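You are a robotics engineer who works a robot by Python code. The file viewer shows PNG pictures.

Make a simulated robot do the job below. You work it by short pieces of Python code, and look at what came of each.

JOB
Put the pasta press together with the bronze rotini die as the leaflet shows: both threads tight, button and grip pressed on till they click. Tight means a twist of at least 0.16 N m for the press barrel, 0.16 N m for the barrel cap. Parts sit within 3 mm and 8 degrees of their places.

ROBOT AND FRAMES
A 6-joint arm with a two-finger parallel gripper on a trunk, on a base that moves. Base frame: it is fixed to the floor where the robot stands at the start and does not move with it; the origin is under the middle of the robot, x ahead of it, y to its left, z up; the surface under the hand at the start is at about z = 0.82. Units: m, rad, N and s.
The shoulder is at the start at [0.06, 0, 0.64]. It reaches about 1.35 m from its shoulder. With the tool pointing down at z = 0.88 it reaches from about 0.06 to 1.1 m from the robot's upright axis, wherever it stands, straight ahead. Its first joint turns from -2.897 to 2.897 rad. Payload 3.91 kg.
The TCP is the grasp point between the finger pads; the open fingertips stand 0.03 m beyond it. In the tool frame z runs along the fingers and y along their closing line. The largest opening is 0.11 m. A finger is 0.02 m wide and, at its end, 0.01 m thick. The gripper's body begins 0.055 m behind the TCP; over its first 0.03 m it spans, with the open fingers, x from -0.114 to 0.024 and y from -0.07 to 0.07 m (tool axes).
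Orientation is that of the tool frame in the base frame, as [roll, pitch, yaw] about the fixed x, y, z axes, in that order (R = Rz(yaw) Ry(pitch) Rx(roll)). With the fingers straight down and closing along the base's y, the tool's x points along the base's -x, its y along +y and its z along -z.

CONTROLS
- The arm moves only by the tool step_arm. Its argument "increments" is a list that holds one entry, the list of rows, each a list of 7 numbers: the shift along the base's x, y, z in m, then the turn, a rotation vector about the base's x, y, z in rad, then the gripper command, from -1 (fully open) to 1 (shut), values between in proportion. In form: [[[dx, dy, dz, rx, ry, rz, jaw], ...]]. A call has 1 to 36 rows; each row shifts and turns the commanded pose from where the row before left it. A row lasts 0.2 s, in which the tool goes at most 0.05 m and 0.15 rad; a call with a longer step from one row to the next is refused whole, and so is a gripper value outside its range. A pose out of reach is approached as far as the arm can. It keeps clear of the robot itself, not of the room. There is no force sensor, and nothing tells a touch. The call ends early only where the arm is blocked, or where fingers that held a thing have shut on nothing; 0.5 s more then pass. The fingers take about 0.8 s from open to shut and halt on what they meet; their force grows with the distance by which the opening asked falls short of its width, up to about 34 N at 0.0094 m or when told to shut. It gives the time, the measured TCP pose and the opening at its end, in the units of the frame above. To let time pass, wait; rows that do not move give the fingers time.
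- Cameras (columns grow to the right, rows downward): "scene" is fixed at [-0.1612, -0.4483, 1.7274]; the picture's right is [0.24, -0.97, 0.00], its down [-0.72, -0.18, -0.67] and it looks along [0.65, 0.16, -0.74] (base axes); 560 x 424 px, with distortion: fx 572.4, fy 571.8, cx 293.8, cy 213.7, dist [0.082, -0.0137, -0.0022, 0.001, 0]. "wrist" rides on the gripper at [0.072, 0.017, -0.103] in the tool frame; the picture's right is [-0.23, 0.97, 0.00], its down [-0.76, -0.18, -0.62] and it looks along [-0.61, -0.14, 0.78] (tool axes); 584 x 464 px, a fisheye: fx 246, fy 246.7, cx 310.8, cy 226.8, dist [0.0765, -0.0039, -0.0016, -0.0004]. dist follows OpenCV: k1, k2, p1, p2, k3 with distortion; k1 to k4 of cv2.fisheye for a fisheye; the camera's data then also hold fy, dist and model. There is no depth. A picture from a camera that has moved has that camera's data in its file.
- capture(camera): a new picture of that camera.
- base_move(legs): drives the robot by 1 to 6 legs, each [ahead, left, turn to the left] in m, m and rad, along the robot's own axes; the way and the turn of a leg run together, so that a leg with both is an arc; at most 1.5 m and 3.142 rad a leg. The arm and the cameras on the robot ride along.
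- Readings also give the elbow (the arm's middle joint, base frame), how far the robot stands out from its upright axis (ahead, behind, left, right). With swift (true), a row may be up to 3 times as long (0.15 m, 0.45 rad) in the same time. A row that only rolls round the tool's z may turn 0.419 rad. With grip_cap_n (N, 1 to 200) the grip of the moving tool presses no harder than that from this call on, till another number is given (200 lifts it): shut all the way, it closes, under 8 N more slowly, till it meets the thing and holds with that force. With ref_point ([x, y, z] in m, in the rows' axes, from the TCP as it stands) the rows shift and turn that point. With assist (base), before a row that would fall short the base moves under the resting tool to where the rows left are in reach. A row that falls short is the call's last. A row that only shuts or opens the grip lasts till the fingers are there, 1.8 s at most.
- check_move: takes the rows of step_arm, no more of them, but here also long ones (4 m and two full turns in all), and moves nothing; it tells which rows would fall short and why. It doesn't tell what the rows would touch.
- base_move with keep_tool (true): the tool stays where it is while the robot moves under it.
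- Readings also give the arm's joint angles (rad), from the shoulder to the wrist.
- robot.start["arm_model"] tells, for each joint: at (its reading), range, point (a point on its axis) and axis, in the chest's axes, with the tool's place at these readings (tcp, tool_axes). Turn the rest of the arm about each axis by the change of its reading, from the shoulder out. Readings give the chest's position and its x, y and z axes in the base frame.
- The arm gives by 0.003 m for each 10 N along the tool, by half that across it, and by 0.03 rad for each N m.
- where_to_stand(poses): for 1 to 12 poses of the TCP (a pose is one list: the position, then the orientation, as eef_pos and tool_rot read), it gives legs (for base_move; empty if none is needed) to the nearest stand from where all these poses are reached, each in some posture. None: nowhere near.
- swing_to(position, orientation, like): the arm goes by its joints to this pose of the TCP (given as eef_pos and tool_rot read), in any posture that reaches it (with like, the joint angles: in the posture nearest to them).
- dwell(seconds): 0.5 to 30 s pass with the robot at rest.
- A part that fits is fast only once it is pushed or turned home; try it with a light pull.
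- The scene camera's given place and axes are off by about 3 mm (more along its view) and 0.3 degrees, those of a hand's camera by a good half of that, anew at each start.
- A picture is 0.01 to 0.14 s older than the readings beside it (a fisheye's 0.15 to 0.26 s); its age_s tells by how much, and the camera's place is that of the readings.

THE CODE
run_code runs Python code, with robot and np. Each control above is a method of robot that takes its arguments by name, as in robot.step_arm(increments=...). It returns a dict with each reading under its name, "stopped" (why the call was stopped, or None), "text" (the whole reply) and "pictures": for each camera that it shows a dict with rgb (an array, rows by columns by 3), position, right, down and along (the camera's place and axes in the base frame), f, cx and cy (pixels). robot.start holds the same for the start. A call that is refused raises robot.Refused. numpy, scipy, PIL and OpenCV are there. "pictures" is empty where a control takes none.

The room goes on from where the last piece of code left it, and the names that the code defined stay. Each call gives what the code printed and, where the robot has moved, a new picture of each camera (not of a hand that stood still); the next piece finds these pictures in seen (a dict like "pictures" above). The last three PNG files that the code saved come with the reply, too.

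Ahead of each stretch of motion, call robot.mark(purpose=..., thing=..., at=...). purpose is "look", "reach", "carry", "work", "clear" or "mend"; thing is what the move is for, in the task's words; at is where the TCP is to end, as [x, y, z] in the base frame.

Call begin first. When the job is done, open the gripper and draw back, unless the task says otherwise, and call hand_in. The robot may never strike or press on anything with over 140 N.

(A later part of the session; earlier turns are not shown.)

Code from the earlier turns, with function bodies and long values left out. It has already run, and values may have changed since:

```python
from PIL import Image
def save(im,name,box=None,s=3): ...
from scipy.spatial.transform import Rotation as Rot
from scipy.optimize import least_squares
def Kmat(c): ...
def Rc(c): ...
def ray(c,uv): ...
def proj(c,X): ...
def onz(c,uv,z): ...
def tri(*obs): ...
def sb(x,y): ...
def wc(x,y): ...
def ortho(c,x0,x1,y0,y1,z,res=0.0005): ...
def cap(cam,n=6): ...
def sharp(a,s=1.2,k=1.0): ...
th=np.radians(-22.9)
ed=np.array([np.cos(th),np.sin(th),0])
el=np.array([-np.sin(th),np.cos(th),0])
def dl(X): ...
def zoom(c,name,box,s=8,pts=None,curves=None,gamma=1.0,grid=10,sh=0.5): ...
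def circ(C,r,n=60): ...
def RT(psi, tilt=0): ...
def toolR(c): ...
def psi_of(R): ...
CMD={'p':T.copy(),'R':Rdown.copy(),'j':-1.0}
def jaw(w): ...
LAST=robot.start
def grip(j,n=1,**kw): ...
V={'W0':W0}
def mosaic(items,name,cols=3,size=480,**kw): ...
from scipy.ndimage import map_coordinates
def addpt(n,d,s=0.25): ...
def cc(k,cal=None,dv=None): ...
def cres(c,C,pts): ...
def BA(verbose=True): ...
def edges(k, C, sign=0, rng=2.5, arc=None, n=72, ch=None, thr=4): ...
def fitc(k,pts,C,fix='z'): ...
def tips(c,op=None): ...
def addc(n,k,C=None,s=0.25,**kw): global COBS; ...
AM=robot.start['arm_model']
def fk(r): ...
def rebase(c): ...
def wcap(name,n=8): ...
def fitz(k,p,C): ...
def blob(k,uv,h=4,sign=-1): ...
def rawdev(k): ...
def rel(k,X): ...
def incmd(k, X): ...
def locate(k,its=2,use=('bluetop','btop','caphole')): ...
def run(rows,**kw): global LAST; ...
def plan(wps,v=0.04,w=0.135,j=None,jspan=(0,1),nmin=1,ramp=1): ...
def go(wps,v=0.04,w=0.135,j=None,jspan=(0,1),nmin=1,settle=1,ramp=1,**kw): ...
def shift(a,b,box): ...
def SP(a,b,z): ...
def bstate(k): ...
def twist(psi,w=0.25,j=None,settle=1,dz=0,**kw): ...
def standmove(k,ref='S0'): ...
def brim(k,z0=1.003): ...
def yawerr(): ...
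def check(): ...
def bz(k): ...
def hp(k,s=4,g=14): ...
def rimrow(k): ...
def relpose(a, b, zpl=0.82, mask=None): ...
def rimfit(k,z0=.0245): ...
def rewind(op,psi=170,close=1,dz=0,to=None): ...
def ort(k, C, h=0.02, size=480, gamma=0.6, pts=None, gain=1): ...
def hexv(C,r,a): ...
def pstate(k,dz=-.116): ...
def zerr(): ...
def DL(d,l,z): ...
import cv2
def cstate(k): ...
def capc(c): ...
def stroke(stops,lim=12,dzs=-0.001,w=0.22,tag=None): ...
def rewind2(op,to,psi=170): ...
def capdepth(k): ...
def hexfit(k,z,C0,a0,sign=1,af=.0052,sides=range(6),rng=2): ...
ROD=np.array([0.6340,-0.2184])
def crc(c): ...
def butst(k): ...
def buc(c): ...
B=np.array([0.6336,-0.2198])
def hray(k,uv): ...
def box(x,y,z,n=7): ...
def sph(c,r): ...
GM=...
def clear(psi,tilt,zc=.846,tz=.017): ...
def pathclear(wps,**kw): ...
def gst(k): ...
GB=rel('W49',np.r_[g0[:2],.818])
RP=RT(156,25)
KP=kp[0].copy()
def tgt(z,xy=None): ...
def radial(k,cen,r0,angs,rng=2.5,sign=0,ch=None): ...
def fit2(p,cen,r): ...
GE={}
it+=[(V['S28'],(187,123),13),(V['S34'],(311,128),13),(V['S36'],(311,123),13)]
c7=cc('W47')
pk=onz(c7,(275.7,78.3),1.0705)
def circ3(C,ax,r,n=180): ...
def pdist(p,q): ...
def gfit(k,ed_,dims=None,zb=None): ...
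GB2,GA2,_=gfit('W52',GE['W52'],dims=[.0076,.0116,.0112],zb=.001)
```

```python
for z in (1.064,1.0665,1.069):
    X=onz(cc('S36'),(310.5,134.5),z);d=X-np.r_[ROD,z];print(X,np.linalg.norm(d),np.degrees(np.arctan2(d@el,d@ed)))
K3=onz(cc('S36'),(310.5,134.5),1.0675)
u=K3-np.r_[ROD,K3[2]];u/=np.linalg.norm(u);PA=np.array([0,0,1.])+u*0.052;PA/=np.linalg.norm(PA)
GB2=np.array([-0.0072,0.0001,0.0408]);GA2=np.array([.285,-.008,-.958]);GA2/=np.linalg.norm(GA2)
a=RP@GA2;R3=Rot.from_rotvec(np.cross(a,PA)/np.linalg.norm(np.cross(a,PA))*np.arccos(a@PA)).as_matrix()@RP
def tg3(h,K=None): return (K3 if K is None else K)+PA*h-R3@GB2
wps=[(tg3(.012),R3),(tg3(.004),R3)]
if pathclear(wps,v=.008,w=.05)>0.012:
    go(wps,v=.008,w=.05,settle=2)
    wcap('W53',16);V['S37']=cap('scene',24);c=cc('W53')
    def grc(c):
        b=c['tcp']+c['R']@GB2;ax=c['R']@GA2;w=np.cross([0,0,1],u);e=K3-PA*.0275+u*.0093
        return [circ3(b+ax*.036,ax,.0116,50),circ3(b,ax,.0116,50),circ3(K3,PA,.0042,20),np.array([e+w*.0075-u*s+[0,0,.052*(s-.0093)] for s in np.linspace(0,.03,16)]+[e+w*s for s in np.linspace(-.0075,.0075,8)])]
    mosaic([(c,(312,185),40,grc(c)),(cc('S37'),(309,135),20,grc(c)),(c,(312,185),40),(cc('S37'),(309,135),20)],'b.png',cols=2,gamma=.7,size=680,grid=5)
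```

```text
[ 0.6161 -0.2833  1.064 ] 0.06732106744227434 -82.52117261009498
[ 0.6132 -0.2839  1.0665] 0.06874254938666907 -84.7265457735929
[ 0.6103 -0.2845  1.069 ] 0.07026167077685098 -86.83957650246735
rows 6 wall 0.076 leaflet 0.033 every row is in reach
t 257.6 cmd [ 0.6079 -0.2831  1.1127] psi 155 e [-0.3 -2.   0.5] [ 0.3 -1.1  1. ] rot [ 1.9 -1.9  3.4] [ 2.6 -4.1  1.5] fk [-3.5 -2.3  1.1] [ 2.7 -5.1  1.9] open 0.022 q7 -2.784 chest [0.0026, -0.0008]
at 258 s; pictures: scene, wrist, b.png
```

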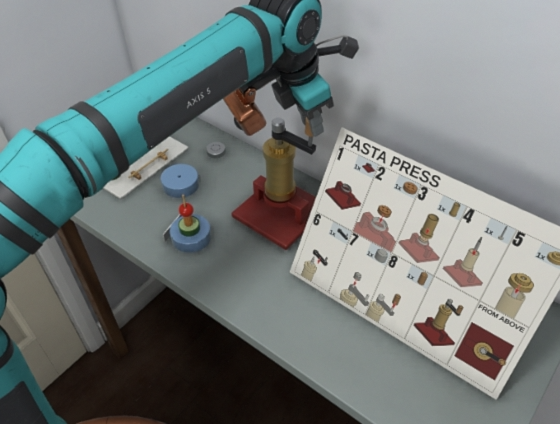

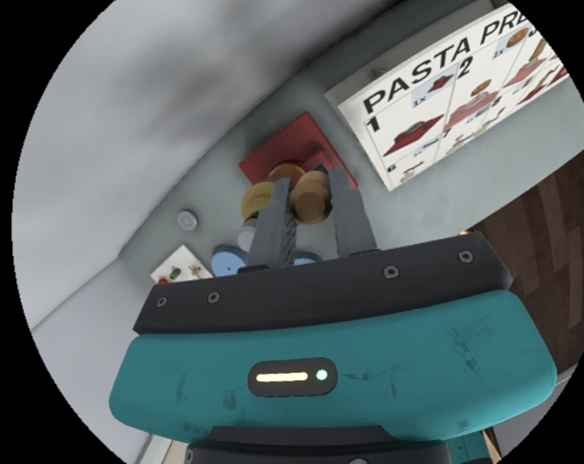

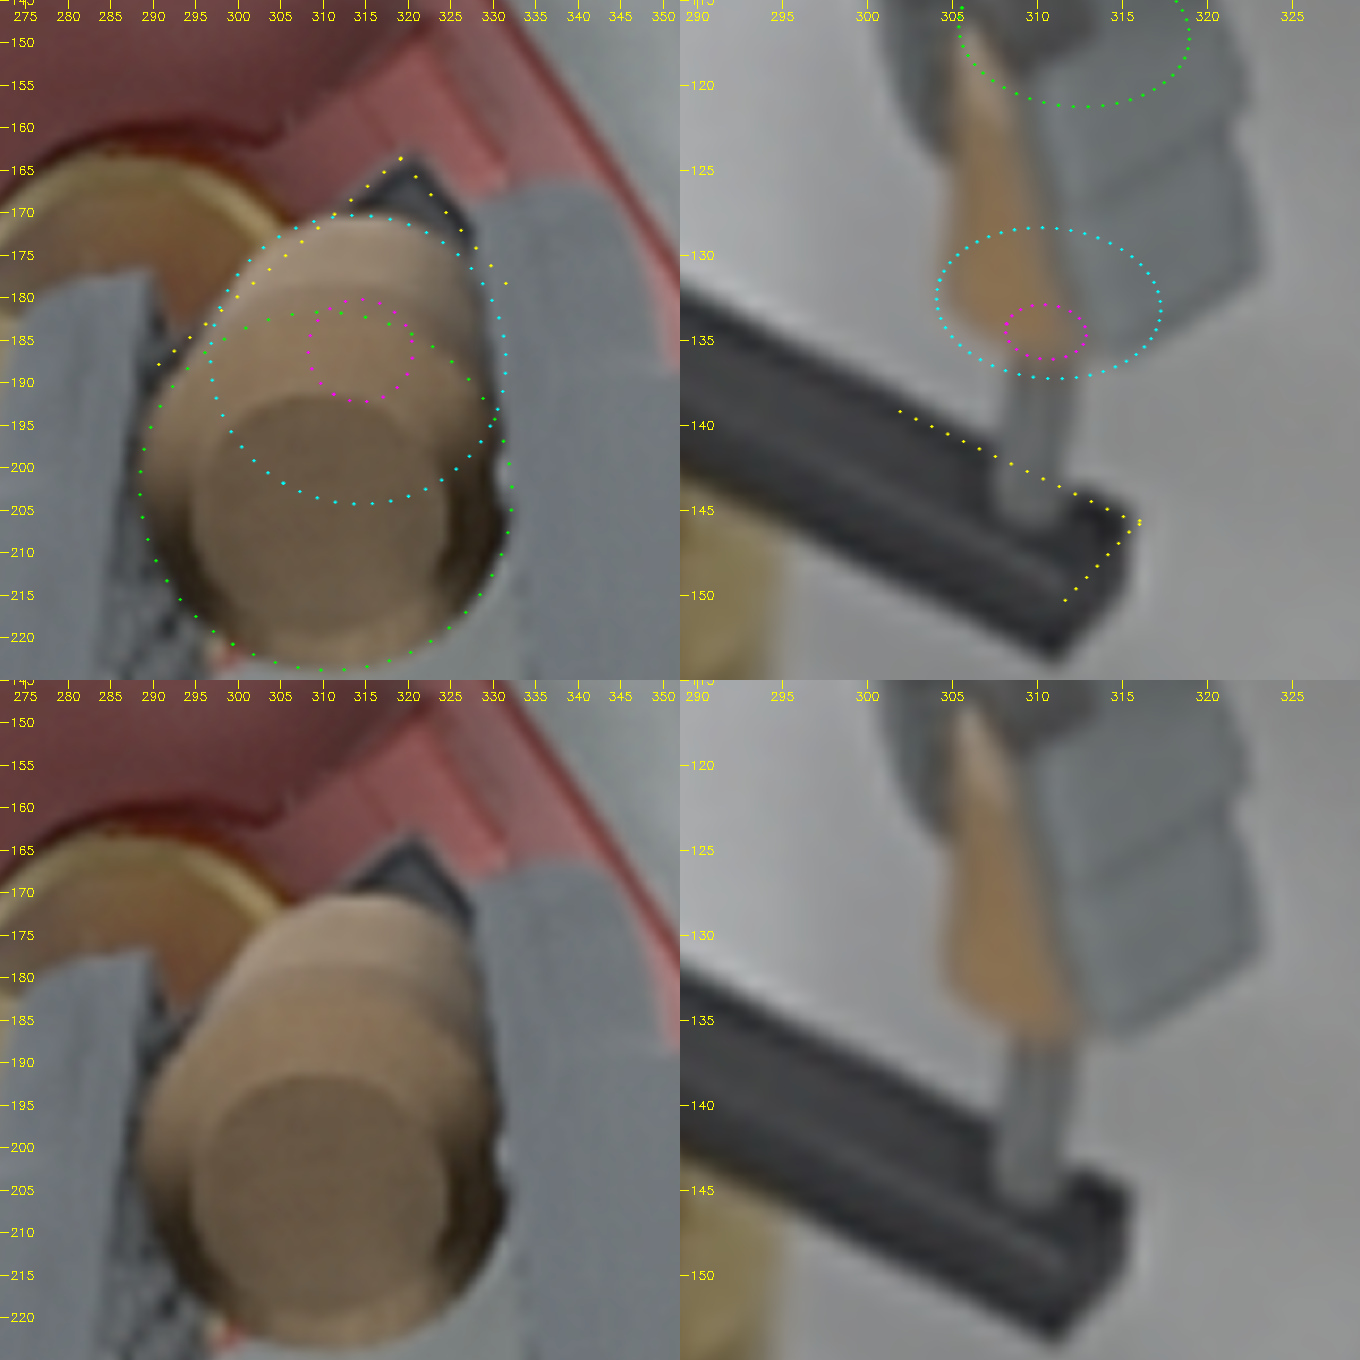

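```python
zc_=K3[2]-.028;dk=onz(c,(320.5,163.5),zc_)-onz(c,(319.1,163.7),zc_);xh=R3[:,0]*[1,1,0];xh/=np.linalg.norm(xh)
K4=K3+dk-xh*.0003;print(dk)
def defl(ref='S37'):
    V['St']=cap('scene',8);s=shift(ref,'St',(300,147,318,157));print('   crank end',s);return s[0]
go([(tg3(.002,K4),R3),(tg3(-.004,K4),R3)],v=.003,settle=1);s=defl();wcap('W54',12)
if np.abs(s).max()<0.6:
    go([(tg3(-.010,K4),R3)],v=.003,settle=1);s=defl();wcap('W54',12)
V['S38']=cap('scene',16);c=cc('W54')
mosaic([(c,(312,185),40,grc(c)),(cc('S38'),(309,138),20,grc(c)),(c,(312,185),40),(cc('S38'),(309,138),20)],'b.png',cols=2,gamma=.7,size=600,grid=5)
```

```text
[-0.0008 -0.0007  0.    ]
t 258.9 cmd [ 0.6069 -0.2832  1.1047] psi 155 e [ 0.2 -1.9 -0.4] [-0.7 -0.8  1. ] rot [ 2.2 -3.1  1.7] [ 1.1 -5.4  1.5] fk [-4.2 -2.   1.7] [ 1.8 -6.8  1.5] open 0.022 q7 -2.784 chest [0.0026, -0.0008]
   crank end (array([-0.04,  0.34]), 1.0)
t 259.9 cmd [ 0.607  -0.2829  1.0987] psi 155 e [ 0.3 -1.7 -0.1] [-0.9 -1.7  0.9] rot [ 3.8 -2.1  2.7] [ 2.6 -4.1  1.5] fk [-3.6 -1.9  1. ] [ 3.1 -5.3  0.9] open 0.022 q7 -2.782 chest [0.0026, -0.0008]
   crank end (array([0.05, 0.43]), 1.0)
at 260 s; pictures: scene, wrist, b.png
```

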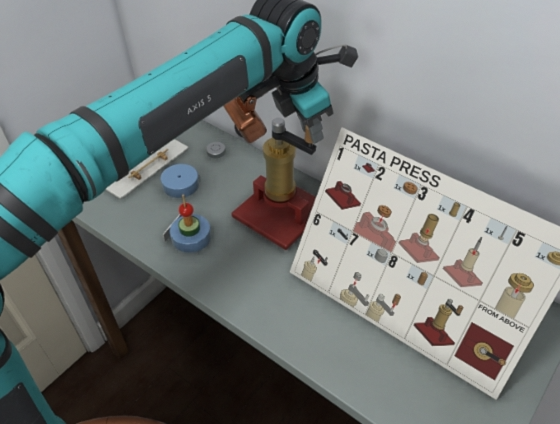

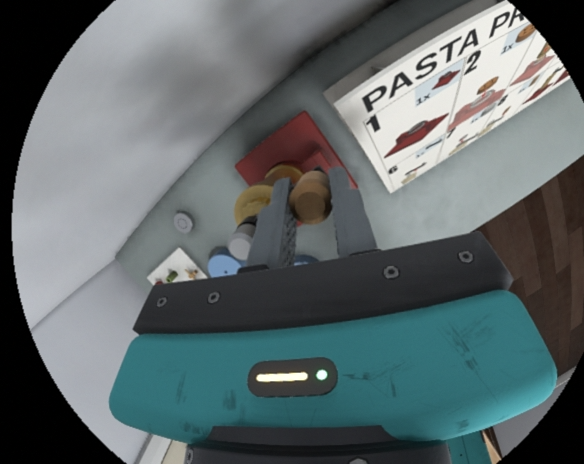

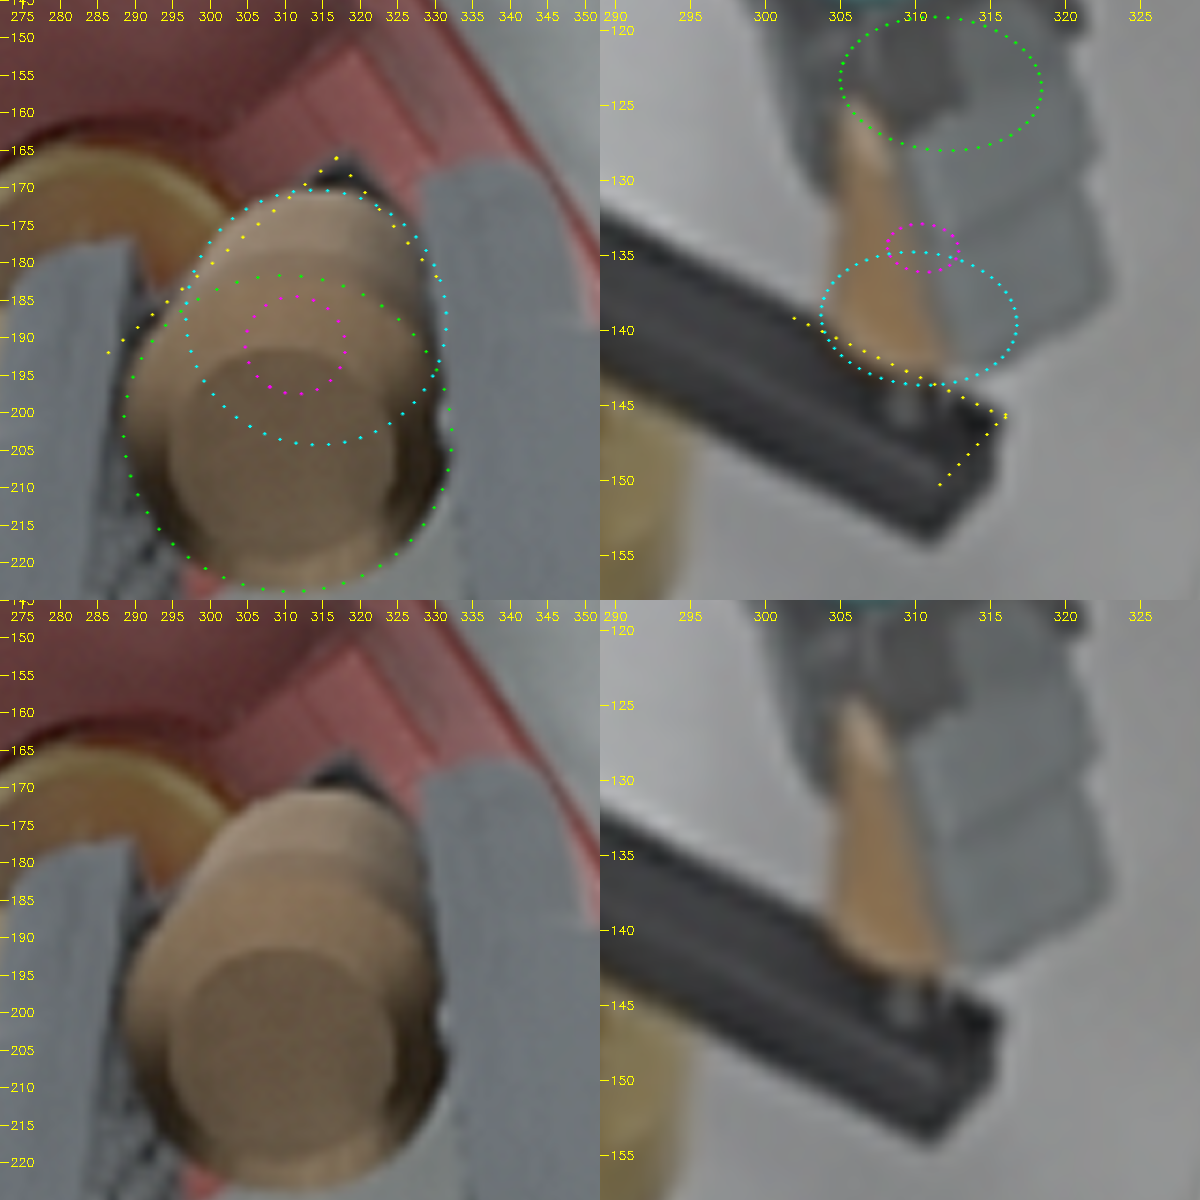

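```python
go([(tg3(-.016,K4),R3)],v=.003,settle=0);s=defl()
if np.abs(s).max()<0.8:
    go([(tg3(-.021,K4),R3)],v=.003,settle=1);s=defl()
wcap('W55',12);V['S39']=cap('scene',16);c=cc('W55')
mosaic([(c,(312,185),40),(cc('S39'),(309,138),20)],'b.png',cols=2,gamma=.7,size=600,grid=5)
```

```text
t 260.9 cmd [ 0.6071 -0.2826  1.0927] psi 155 e [ 0.5 -0.6 -0.5] [0.2 0.4 1.1] rot [ 1.3 -4.4  2.3] [ 1.1 -5.4  1.5] fk [-3.9 -2.4  1.8] [ 0.9 -7.5  1.4] open 0.022 q7 -2.782 chest [0.0026, -0.0008]
   crank end (array([-0.2,  0.2]), 0.99)
t 261.9 cmd [ 0.6072 -0.2824  1.0877] psi 155 e [-0.5 -1.6 -0.8] [-0.1 -0.9  0.1] rot [ 1.7 -3.1  2. ] [ 2.6 -4.1  1.5] fk [-4.4 -2.1 -0. ] [ 3.6 -4.4  1.7] open 0.022 q7 -2.782 chest [0.0026, -0.0008]
   crank end (array([0.2 , 0.59]), 0.96)
at 262 s; pictures: scene, wrist, b.png
```

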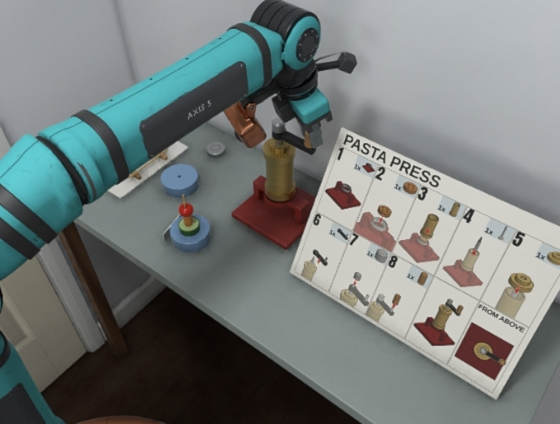

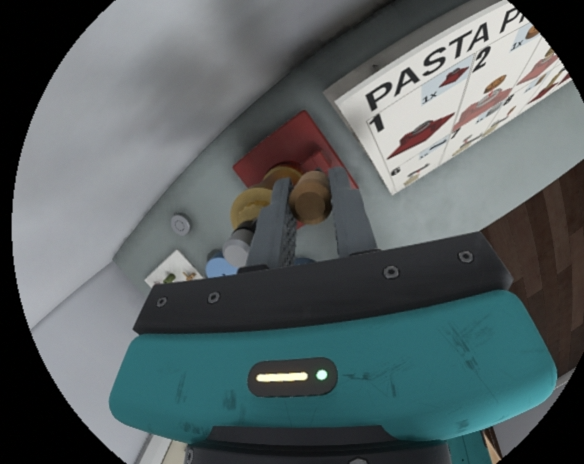

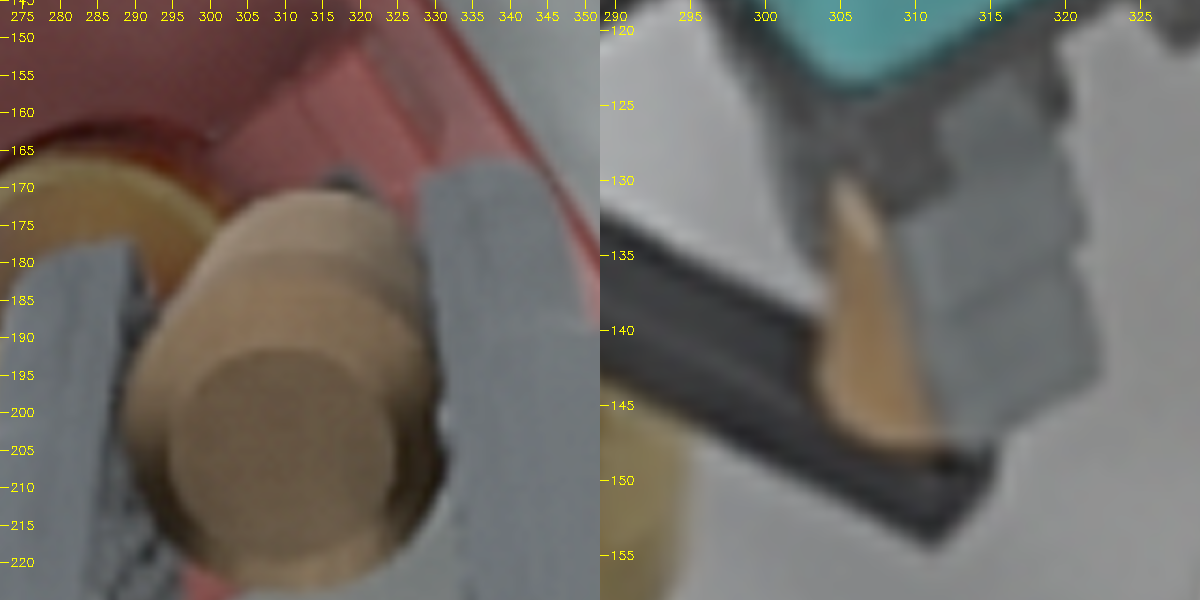

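```python
R=RT(91)
robot.mark(purpose='mend',thing='button',at=[*B,1.084])
grip(jaw(0.042))
p0=CMD['p'].copy()
wps=[(p0+[0,0,.042],R3),((p0+np.r_[B,0])/2*[1,1,0]+[0,0,1.135],RT(122,7)),((*B,1.125),R),((*B,1.105),R)]
if pathclear(wps,v=.02)>0.012:
    go(wps,v=.02,settle=2)
    wcap('W56',12);V['S40']=cap('scene',16);c=cc('W56')
    cb=[circ([*ROD,1.0665],.0093),circ([*ROD,1.0635],.0117)]
    mosaic([(c,(300,120),85,cb),(c,(312,180),26,cb),(cc('S40'),(297,135),30,cb)],'b.png',cols=3,gamma=.7,size=520,grid=10)
```

```text
t 262.4 cmd [ 0.6072 -0.2824  1.0877] psi 155 e [-0.3 -2.5 -1. ] [ 0.2 -0.4  0.5] rot [ 3.8 -3.1  3.3] [ 2.6 -4.1  1.5] fk [-3.8 -2.5  1.7] [ 3.1 -6.5 -0.3] open 0.0421 q7 -2.78 chest [0.0026, -0.0008]
rows 13 wall 0.058 leaflet 0.022 every row is in reach
t 265.5 cmd [ 0.6336 -0.2198  1.105 ] psi 91 e [ 0.  -0.1 -0.1] [-1.3 -1.6  0.7] rot [-2.5 -1.   1.5] [-0.6 -1.5 -1. ] fk [-4.7 -1.6  1.4] [-3.1 -3.8  0.4] open 0.0421 q7 -1.557 chest [0.003, -0.0008]
at 266 s; pictures: scene, wrist, b.png
```

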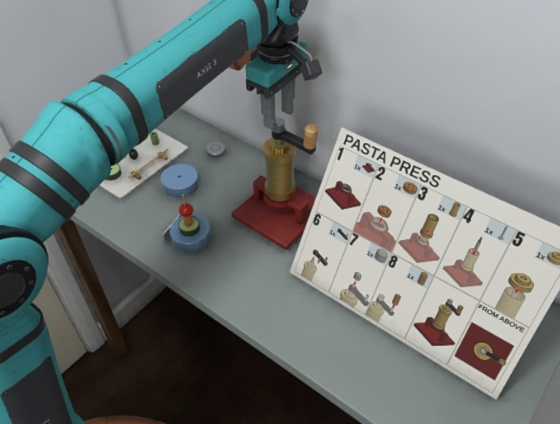

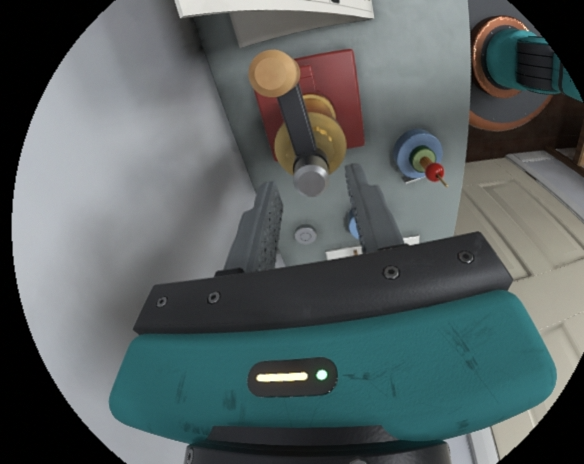

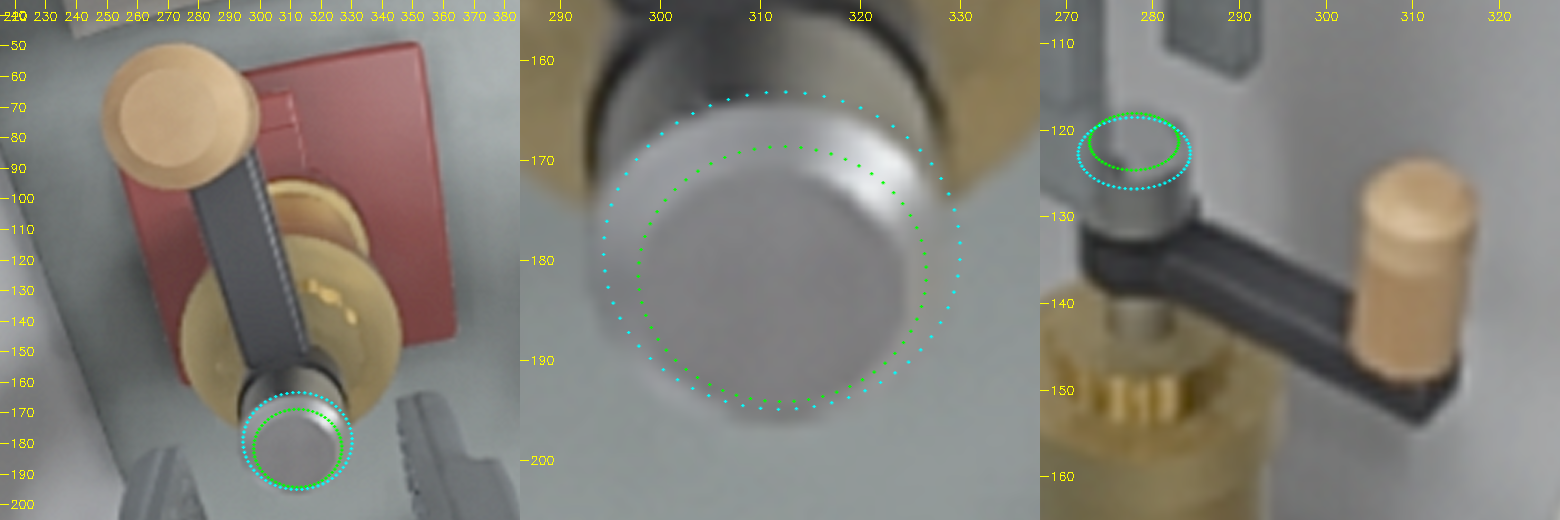

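```python
B2=np.array([0.6345,-0.2192])
go([((*B2,1.084),R)],v=.008,j=jaw(0.034),settle=0);grip(1,2);wcap('B0')
for z in (1.082,1.080,1.078,1.075):
    go([((*B2,z),R)],v=.003,settle=0);wcap('Bz',6);V['St']=cap('scene',6)
    print('    grip in wrist',shift('B0','Bz',(235,50,305,112))[0],'hub',shift('B0','Bz',(314,152,334,168))[0],'hand',shift('S40','St',(298,120,320,158))[0],)
wcap('B1');V['SB1']=cap('scene',12)
go([((*B2,1.0855),R)],v=.005,settle=2);wcap('B2');V['SB2']=cap('scene',12)
print('pull: hub',shift('B1','B2',(314,152,334,168)),'scene crank',shift('SB1','SB2',(298,120,320,158)))
mosaic([(cc(k),(312,180),36) for k in ('B0','B1','B2')]+[(cc(k),(295,135),30) for k in ('S40','SB1','SB2')],'b.png',cols=3,gamma=.7,size=500,grid=10)
```

```text
t 266.8 cmd [ 0.6345 -0.2192  1.084 ] psi 91 e [-0.5 -1.4  0.1] [-0.8 -0.2  0.6] rot [-2.7 -2.   2. ] [ 0.2  0.5 -1. ] fk [-4.6 -1.9  1.4] [-2.7 -2.9 -0.5] open 0.0357 q7 -1.555 chest [0.003, -0.0008]
t 267.5 cmd [ 0.6345 -0.2192  1.084 ] psi 91 e [ 0.  -1.2  0.7] [-0.3 -1.9  0. ] rot [-1.   2.3  1.7] [ 0.2  0.5 -1. ] fk [-4.2 -2.1  1.9] [-2.7 -2.9 -0.5] open 0.023 q7 -1.555 chest [0.003, -0.0008]
t 267.9 cmd [ 0.6345 -0.2192  1.082 ] psi 91 e [-0.1 -1.2  2.6] [-0.5 -2.   1.9] rot [-0.9  2.   1.7] [ 0.2  0.5 -1. ] fk [-4.2 -2.1  3.9] [-2.7 -2.9 -0.5] open 0.023 q7 -1.555 chest [0.003, -0.0008]
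    grip in wrist [-0.12 -0.02] hub [-0.06 -0.  ] hand [ 0.01 -0.06]
t 268.5 cmd [ 0.6345 -0.2192  1.08  ] psi 91 e [-0.8 -1.1  2.4] [-0.8 -1.7  3.8] rot [-3.  -3.   1.5] [-0.6 -1.5 -1. ] fk [-4.  -2.3  3.8] [-3.1 -4.  -0.6] open 0.023 q7 -1.555 chest [0.0028, -0.0008]
    grip in wrist [-0.02  2.34] hub [-0.43  0.08] hand [-0.22 -1.3 ]
t 269.0 cmd [ 0.6345 -0.2192  1.078 ] psi 91 e [-1.  -1.1  4.3] [-1.  -1.8  5.8] rot [-3.  -4.5  1.5] [ 0.5 -4.1 -1. ] fk [-4.4 -2.3  6. ] [-1.3 -5.1 -1.5] open 0.023 q7 -1.555 chest [0.0025, -0.0007]
    grip in wrist [1.01 7.35] hub [-0.1   0.37] hand [-0.21 -1.31]
t 269.5 cmd [ 0.6345 -0.2192  1.075 ] psi 91 e [-1.2 -1.   7.3] [-2.2 -1.2  8.7] rot [-4.2 -4.6  1.5] [-3.9 -4.4  0. ] fk [-4.3 -2.3  9.2] [-4.1 -7.2 -0.6] open 0.023 q7 -1.555 chest [0.0024, -0.0008]
    grip in wrist [0.97 7.34] hub [-0.47  0.31] hand [-0.24 -1.3 ]
t 270.8 cmd [ 0.6345 -0.2192  1.0855] psi 91 e [-1.3 -1.2 -1.4] [-0.2 -0.4 -0.5] rot [-2.1  0.2  0.9] [-4.7 -0.9  0. ] fk [-3.4 -1.8  0.6] [-3.4 -2.3 -0.5] open 0.023 q7 -1.555 chest [0.0033, -0.001]
pull: hub (array([-0.04, -0.01]), 0.96) scene crank (array([ 0.08, -0.8 ]), 1.0)
at 271 s; pictures: scene, wrist, b.png
```

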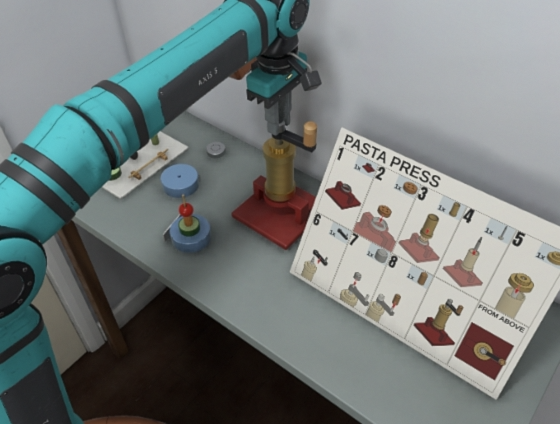

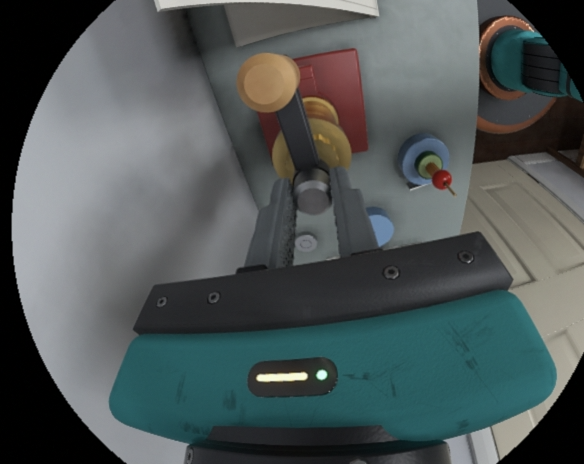

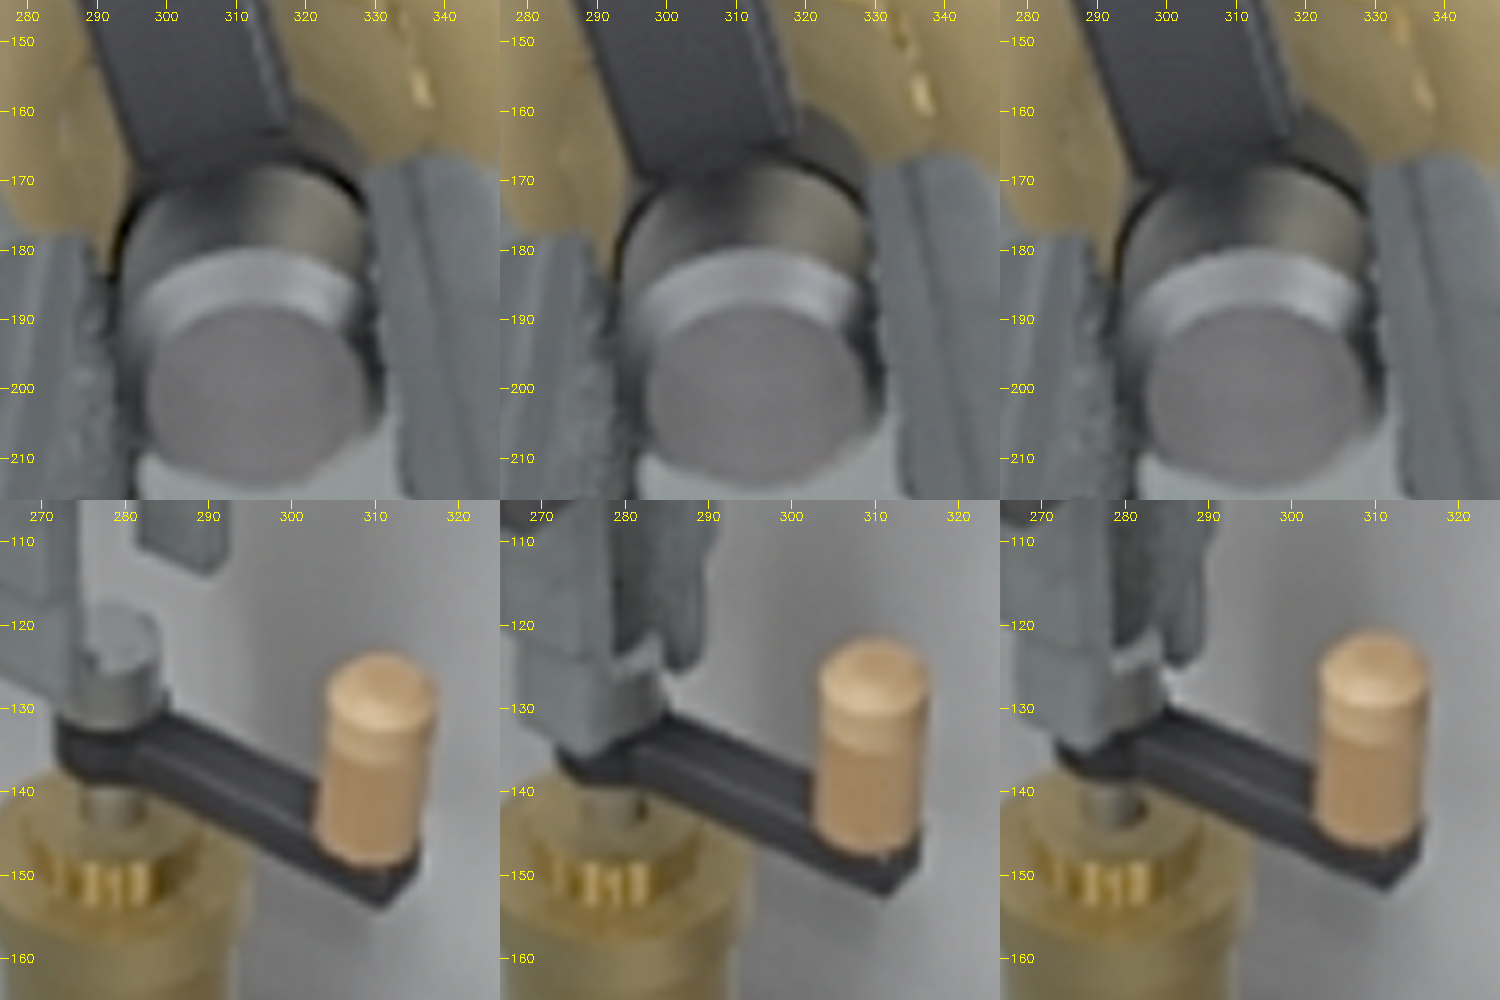

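```python
print(CMD)
V['S41']=cap('scene',8)
Image.fromarray(cv2.resize(V['S41']['rgb'],None,fx=2,fy=2,interpolation=cv2.INTER_CUBIC)).save('a.png')
w=cap('wrist',4)
Image.fromarray(cv2.resize(w['rgb'],None,fx=2,fy=2,interpolation=cv2.INTER_CUBIC)).save('b.png')
```

```text
{'p': array([ 0.6345, -0.2192,  1.0855]), 'R': array([[-0.373 , -0.9278,  0.    ],
       [-0.9278,  0.373 , -0.    ],
       [ 0.    ,  0.    , -1.    ]]), 'j': np.float64(1.0)}
at 271 s; pictures: a.png, b.png
```

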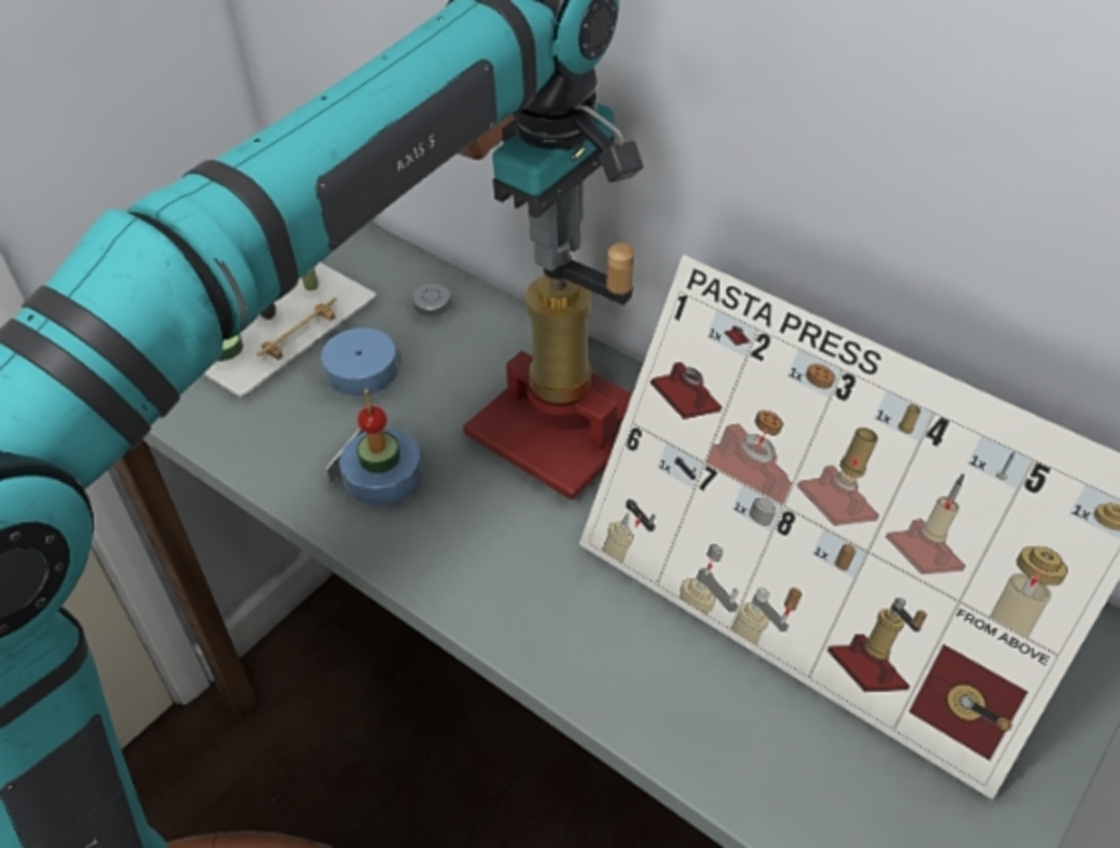

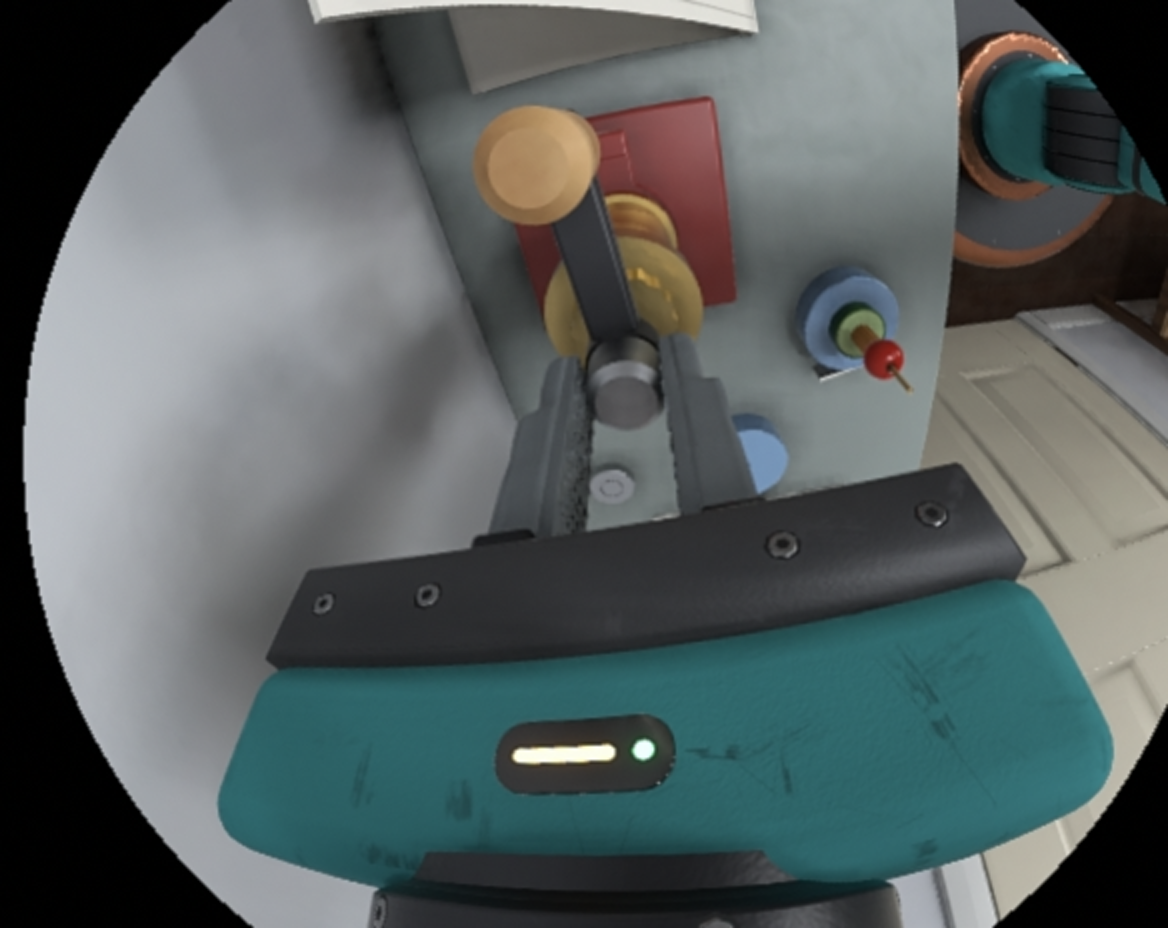

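```python
am=robot.start['arm_model']
print(am)
print(LAST['text'])
print({k:(v.min(0).round(3),v.max(0).round(3)) for k,v in GM.items()})
print(ed,el,th)
```

```text
{'at': [-0.05498, -0.12828, 0.0, 1.73206, 0.00017, 1.53519, 0.05498], 'range': [[-2.86234, 2.86234], [-1.46608, 2.05949], [0.0, 0.0], [0.03491, 2.56563], [-2.86234, 2.86234], [-2.00713, 2.00713], [-3.00197, 3.00197]], 'point': [[-0.0012, 0.0, -0.1493], [-0.0015, -0.0001, 0.0007], [-0.0247, -0.0013, 0.177], [-0.0329, -0.0017, 0.5944], [0.1433, 0.008, 0.6353], [0.5146, 0.0284, 0.6239], [0.515, 0.0284, 0.5539]], 'axis': [[0.0024, 0.0001, -1.0], [-0.055, 0.9985, -0.0001], [0.0, 0.0, 0.0], [-0.055, 0.9985, -0.0001], [0.998, 0.055, -0.0306], [-0.055, 0.9985, 0.0], [0.005, 0.0003, -1.0]], 'slides': [False, False, False, False, False, False, False], 'tcp': [0.5157, 0.0285, 0.4189], 'tool_axes': [[-1.0, -0.0001, -0.005], [-0.0001, 1.0, 0.0003], [0.005, 0.0003, -1.0]]}
time: 270.8
eef_pos: [0.6332, -0.2204, 1.0841]
tool_rot: [-3.139, -0.004, -1.953]
opening: 0.023
joint angles: [0.367, 0.03, 0.0, 1.515, -0.003, 1.592, -1.555]
elbow: [0.1225, -0.0217, 1.2323]
joints allow a turn about the tool's z of: [4.538, -1.396]
robot x, y, heading: [-0.0013, -0.0011, 0.001]
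stands out: [0.732, 0.305, 0.305, 0.308]
chest position: [0.0624, -0.0008, 0.6397]
chest axes: [[1.0, 0.0, -0.0033], [0.0, 1.0, 0.001], [0.0033, -0.001, 1.0]]
{'fing': (array([-0.01 , -0.033, -0.055]), array([0.01 , 0.033, 0.03 ])), 'body': (array([-0.024, -0.07 , -0.11 ]), array([ 0.024,  0.07 , -0.055])), 'cop': (array([-0.114, -0.055, -0.13 ]), array([-0.06 ,  0.055, -0.055])), 'cam': (array([ 0.061, -0.001, -0.133]), array([ 0.101,  0.039, -0.093])), 'wrist': (array([-0.072, -0.072, -0.277]), array([ 0.071,  0.072, -0.134]))}
[ 0.9212 -0.3891  0.    ] [0.3891 0.9212 0.    ] -0.39968039870670147
at 271 s; pictures: none, as the robot has not moved
```

```python
CH=np.array(LAST['chest axes']).T;CP=np.array(LAST['chest position'])
def fkq(q,pts=False):
    d=np.array(q)-AM['at'];p=np.array(AM['tcp']);R_=np.array(AM['tool_axes']).T
    P=[np.array(x,float) for x in AM['point']]
    for i in range(6,-1,-1):
        Q=Rot.from_rotvec(np.array(AM['axis'][i])*d[i]).as_matrix();o=np.array(AM['point'][i]);p=o+Q@(p-o);R_=Q@R_
        for k in range(i+1,7):P[k]=o+Q@(P[k]-o)
    if pts:return [CP+CH@x for x in P]
    return CP+CH@p,CH@R_
def ikq(p,R_,q0):
    I=[0,1,3,4,5,6];q=np.array(q0,float)
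    def f(x):
        q[I]=x;a,b=fkq(q);return np.r_[a-p,.3*Rot.from_matrix(b@R_.T).as_rotvec()]
    r=least_squares(f,q[I].copy());q[I]=r.x;return q.copy(),np.abs(r.fun).max()
def RH(h,pitch=0):
    # horizontal hand, heading h (deg, rel. to ed), y down; pitch>0 = fingers pointing down
    a=np.radians(h)+th;z=np.array([np.cos(a),np.sin(a),0]);y=np.array([0,0,-1.]);x=np.cross(y,z)
    return Rot.from_rotvec(-x*np.radians(pitch)).as_matrix()@np.c_[x,y,z]
print(np.round(RH(0,90),3),np.round(RT(90),3))
G0=np.array([.6125,-.283,1.06]);q0=LAST['joint angles']
for h in (-40,-30,-20,-10,-3,0,5,10,20,30):
    Rh=RH(h);q,e=ikq(G0-.018*Rh[:,2],Rh,q0);print(h,q.round(2),round(e,4),fkq(q,1)[3].round(2))
wcap('W57',8)
c=cc('W57');print(onz(c,(263,83),1.088),dl(onz(c,(263,83),1.088)),c['position'])
mosaic([(c,(268,82),45),(cc('S41'),(300,135),32)],'a.png',2,600)
```

```text
[[-0.389 -0.921 -0.   ]
 [-0.921  0.389  0.   ]
 [-0.     0.    -1.   ]] [[-0.389 -0.921  0.   ]
 [-0.921  0.389  0.   ]
 [ 0.     0.    -1.   ]]
-40 [ 0.18 -0.19  0.    2.16  1.28 -0.98 -2.65] 0.0 [-0.    0.01  1.23]
-30 [ 0.24 -0.24  0.    2.2   1.13 -0.77 -2.56] 0.0 [-0.03  0.02  1.23]
-20 [ 0.32 -0.27  0.    2.23  0.88 -0.57 -2.36] 0.0 [-0.05  0.04  1.22]
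-10 [ 0.42 -0.29  0.    2.25  0.41 -0.41 -1.95] 0.0 [-0.06  0.05  1.22]
-3 [ 0.48 -0.3   0.    2.25 -0.08 -0.38 -1.49] 0.0 [-0.05  0.06  1.22]
0 [ 0.51 -0.3   0.    2.25 -0.3  -0.4  -1.3 ] 0.0 [-0.05  0.06  1.22]
5 [ 0.56 -0.29  0.    2.24 -0.6  -0.45 -1.02] 0.0 [-0.04  0.06  1.22]
10 [ 0.61 -0.28  0.    2.23 -0.82 -0.54 -0.83] 0.0 [-0.04  0.07  1.22]
20 [ 0.69 -0.24  0.    2.21 -1.09 -0.73 -0.61] 0.0 [-0.01  0.06  1.23]
30 [ 0.75 -0.2   0.    2.17 -1.26 -0.94 -0.5 ] 0.0 [0.01 0.05 1.23]
[ 0.6132 -0.2824  1.088 ] [ 0.6747 -0.0216  1.088 ] [ 0.593  -0.2801  1.1882]
at 271 s; pictures: a.png
```

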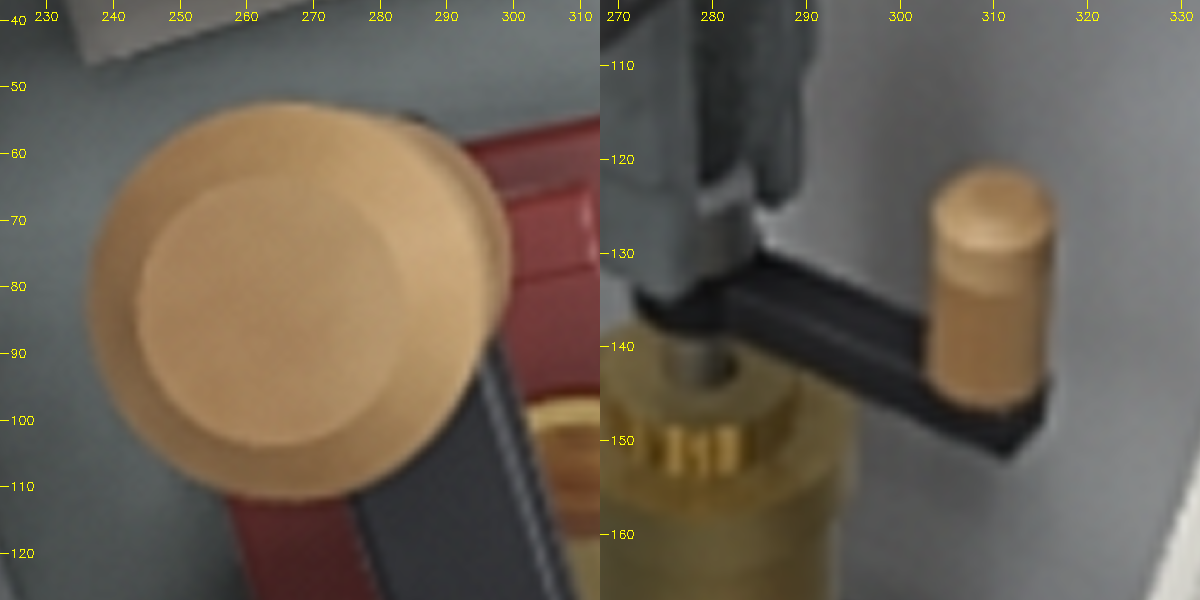

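```python
from scipy.spatial import cKDTree
G0=np.array([.6132,-.2824,1.061])
Rh=RH(-4)
A0=np.array([*B2,1.125])-0.04*ed
qa,_=ikq(A0,R,q0);PRE=G0-0.085*Rh[:,2];qb,_=ikq(PRE,Rh,[.48,-.3,0,2.25,0,-.38,-1.5]);print(qa.round(2),qb.round(2),PRE)
OB={'press':np.concatenate([circ((*ROD[:2],z),.031 if z<1.025 else .015,24) for z in np.arange(.85,1.067,.005)]+[circ((*G0[:2],z),.012,12) for z in np.arange(1.035,1.09,.005)]),
    'leaf':np.array([DL(.553+(z-.817)*.587,l,z) for z in np.linspace(.82,1.082,30) for l in np.linspace(-.069,-.3,20)])}
TR={k:cKDTree(v) for k,v in OB.items()}
allp=np.concatenate(list(GM.values())+[GM['fing']*[1,1.7,1]])
for s in np.linspace(0,1,16):
    p,R_=fkq(qa+(qb-qa)*s);X=allp@R_.T+p
    print(round(s,2),dl(p).round(3),'wall %.3f'%(.803-(X@ed).max()),{k:round(t.query(X)[0].min(),3) for k,t in TR.items()},'zmin %.3f'%X[:,2].min())
c=cc('S41')
print('toy top',dl(tri((c,(183.5,196)),(cc('W57'),(455,194)))[0]))
# crank corner under side
for z in (1.034,1.036,1.038,1.04): print(z,dl(onz(c,(311.3,152.3),z)))
```

```text
[ 0.36 -0.02  0.    1.5  -0.    1.66 -1.55] [ 0.47 -0.42  0.    2.33 -0.01 -0.34 -1.56] [ 0.5374 -0.2439  1.061 ]
0.0 [0.63  0.045 1.125] wall 0.101 {'press': np.float64(0.03), 'leaf': np.float64(0.108)} zmin 1.095
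0.07 [0.638 0.041 1.111] wall 0.101 {'press': np.float64(0.019), 'leaf': np.float64(0.101)} zmin 1.075
0.13 [0.646 0.037 1.099] wall 0.096 {'press': np.float64(0.009), 'leaf': np.float64(0.096)} zmin 1.058
0.2 [0.652 0.032 1.089] wall 0.088 {'press': np.float64(0.002), 'leaf': np.float64(0.091)} zmin 1.043
0.27 [0.657 0.028 1.08 ] wall 0.082 {'press': np.float64(0.004), 'leaf': np.float64(0.087)} zmin 1.030
0.33 [0.661 0.023 1.073] wall 0.078 {'press': np.float64(0.002), 'leaf': np.float64(0.082)} zmin 1.019
0.4 [0.664 0.019 1.068] wall 0.076 {'press': np.float64(0.002), 'leaf': np.float64(0.077)} zmin 1.010
0.47 [0.665 0.014 1.063] wall 0.077 {'press': np.float64(0.002), 'leaf': np.float64(0.073)} zmin 1.004
0.53 [0.663 0.01  1.061] wall 0.080 {'press': np.float64(0.001), 'leaf': np.float64(0.068)} zmin 0.999
0.6 [0.66  0.005 1.059] wall 0.086 {'press': np.float64(0.001), 'leaf': np.float64(0.063)} zmin 0.996
0.67 [0.654 0.001 1.058] wall 0.094 {'press': np.float64(0.004), 'leaf': np.float64(0.058)} zmin 0.994
0.73 [ 0.646 -0.003  1.058] wall 0.106 {'press': np.float64(0.001), 'leaf': np.float64(0.056)} zmin 0.994
0.8 [ 0.636 -0.007  1.058] wall 0.121 {'press': np.float64(0.001), 'leaf': np.float64(0.053)} zmin 0.996
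0.87 [ 0.623 -0.01   1.059] wall 0.138 {'press': np.float64(0.003), 'leaf': np.float64(0.051)} zmin 0.998
0.93 [ 0.608 -0.013  1.06 ] wall 0.159 {'press': np.float64(0.022), 'leaf': np.float64(0.052)} zmin 0.996
1.0 [ 0.59  -0.016  1.061] wall 0.182 {'press': np.float64(0.041), 'leaf': np.float64(0.056)} zmin 0.989
toy top [0.5068 0.1482 0.9427]
1.034 [ 0.6683 -0.0309  1.034 ]
1.036 [ 0.6665 -0.0322  1.036 ]
1.038 [ 0.6647 -0.0334  1.038 ]
1.04 [ 0.6628 -0.0347  1.04  ]
at 271 s; pictures: none, as the robot has not moved
```

```python
def inplane(p,pitch):
    sh=fkq(q0,1)[1];h=np.degrees(np.arctan2(p[1]-sh[1],p[0]-sh[0])-th);return RH(h,pitch),h
W=[((*B2,1.081),R),((*B2,1.112),R)]
for d,l,z,pi in [(.63,.03,1.12,72),(.595,.005,1.095,40),(.595,-.016,1.063,0)]:
    p=DL(d,l,z);Rr,h=inplane(p,pi);W.append((p,Rr));print(h)
rows,pp,RR=plan(W,v=.025,w=.12,j=jaw(.085))
q=q0
for p,r in zip(pp,RR):
    q,e=ikq(p,r.as_matrix(),q);X=allp@r.as_matrix().T+p
    print(dl(p).round(3),q.round(2),round(e,4),'wall %.3f'%(.803-(X@ed).max()),{k:round(float(t.query(X)[0].min()),3) for k,t in TR.items()})
print(robot.check_move(increments=[rows.tolist()])['text'])
```

```text
0.7154417821077764
-1.8969201849257435
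-4.124528703117881
[0.67  0.045 1.086] [ 0.36  0.04  0.    1.51 -0.    1.59 -1.55] 0.0 wall 0.061 {'press': 0.004, 'leaf': 0.104}
[0.67  0.045 1.085] [ 0.36  0.04  0.    1.51 -0.    1.59 -1.55] 0.0 wall 0.061 {'press': 0.004, 'leaf': 0.104}
[0.67  0.045 1.112] [ 0.36  0.04  0.    1.46 -0.    1.64 -1.55] 0.0 wall 0.062 {'press': 0.018, 'leaf': 0.105}
[0.659 0.041 1.117] [ 0.37 -0.02  0.    1.51 -0.    1.52 -1.55] 0.0 wall 0.080 {'press': 0.023, 'leaf': 0.101}
[0.64  0.034 1.119] [ 0.38 -0.09  0.    1.59 -0.    1.4  -1.56] 0.0 wall 0.101 {'press': 0.03, 'leaf': 0.096}
[0.626 0.028 1.12 ] [ 0.39 -0.15  0.    1.66 -0.    1.28 -1.57] 0.0 wall 0.113 {'press': 0.032, 'leaf': 0.095}
[0.616 0.023 1.117] [ 0.4  -0.21  0.    1.74 -0.    1.15 -1.57] 0.0 wall 0.123 {'press': 0.03, 'leaf': 0.093}
[0.608 0.017 1.111] [ 0.41 -0.26  0.    1.81 -0.    1.01 -1.57] 0.0 wall 0.132 {'press': 0.028, 'leaf': 0.092}
[0.6   0.011 1.104] [ 0.42 -0.31  0.    1.89 -0.    0.86 -1.57] 0.0 wall 0.140 {'press': 0.027, 'leaf': 0.091}
[0.596 0.007 1.098] [ 0.43 -0.35  0.    1.96 -0.    0.72 -1.57] 0.0 wall 0.146 {'press': 0.028, 'leaf': 0.09}
[0.594 0.003 1.092] [ 0.43 -0.38  0.    2.02 -0.    0.57 -1.57] 0.0 wall 0.151 {'press': 0.029, 'leaf': 0.091}
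[0.593 0.    1.087] [ 0.44 -0.4   0.    2.08 -0.01  0.41 -1.56] 0.0 wall 0.155 {'press': 0.03, 'leaf': 0.092}
[ 0.593 -0.003  1.082] [ 0.45 -0.42  0.    2.14 -0.01  0.25 -1.56] 0.0 wall 0.160 {'press': 0.032, 'leaf': 0.084}
[ 0.593 -0.007  1.076] [ 0.45 -0.43  0.    2.2  -0.03  0.09 -1.54] 0.0 wall 0.165 {'press': 0.034, 'leaf': 0.075}
[ 0.593 -0.011  1.071] [ 0.46 -0.43  0.    2.25  0.03 -0.08 -1.6 ] 0.0 wall 0.170 {'press': 0.036, 'leaf': 0.066}
[ 0.594 -0.014  1.066] [ 0.47 -0.42  0.    2.3   0.   -0.25 -1.58] 0.0 wall 0.175 {'press': 0.037, 'leaf': 0.058}
[ 0.595 -0.016  1.063] [ 0.47 -0.42  0.    2.32  0.   -0.34 -1.57] 0.0 wall 0.177 {'press': 0.038, 'leaf': 0.054}
every row is in reach
at 271 s; pictures: scene, wrist
```

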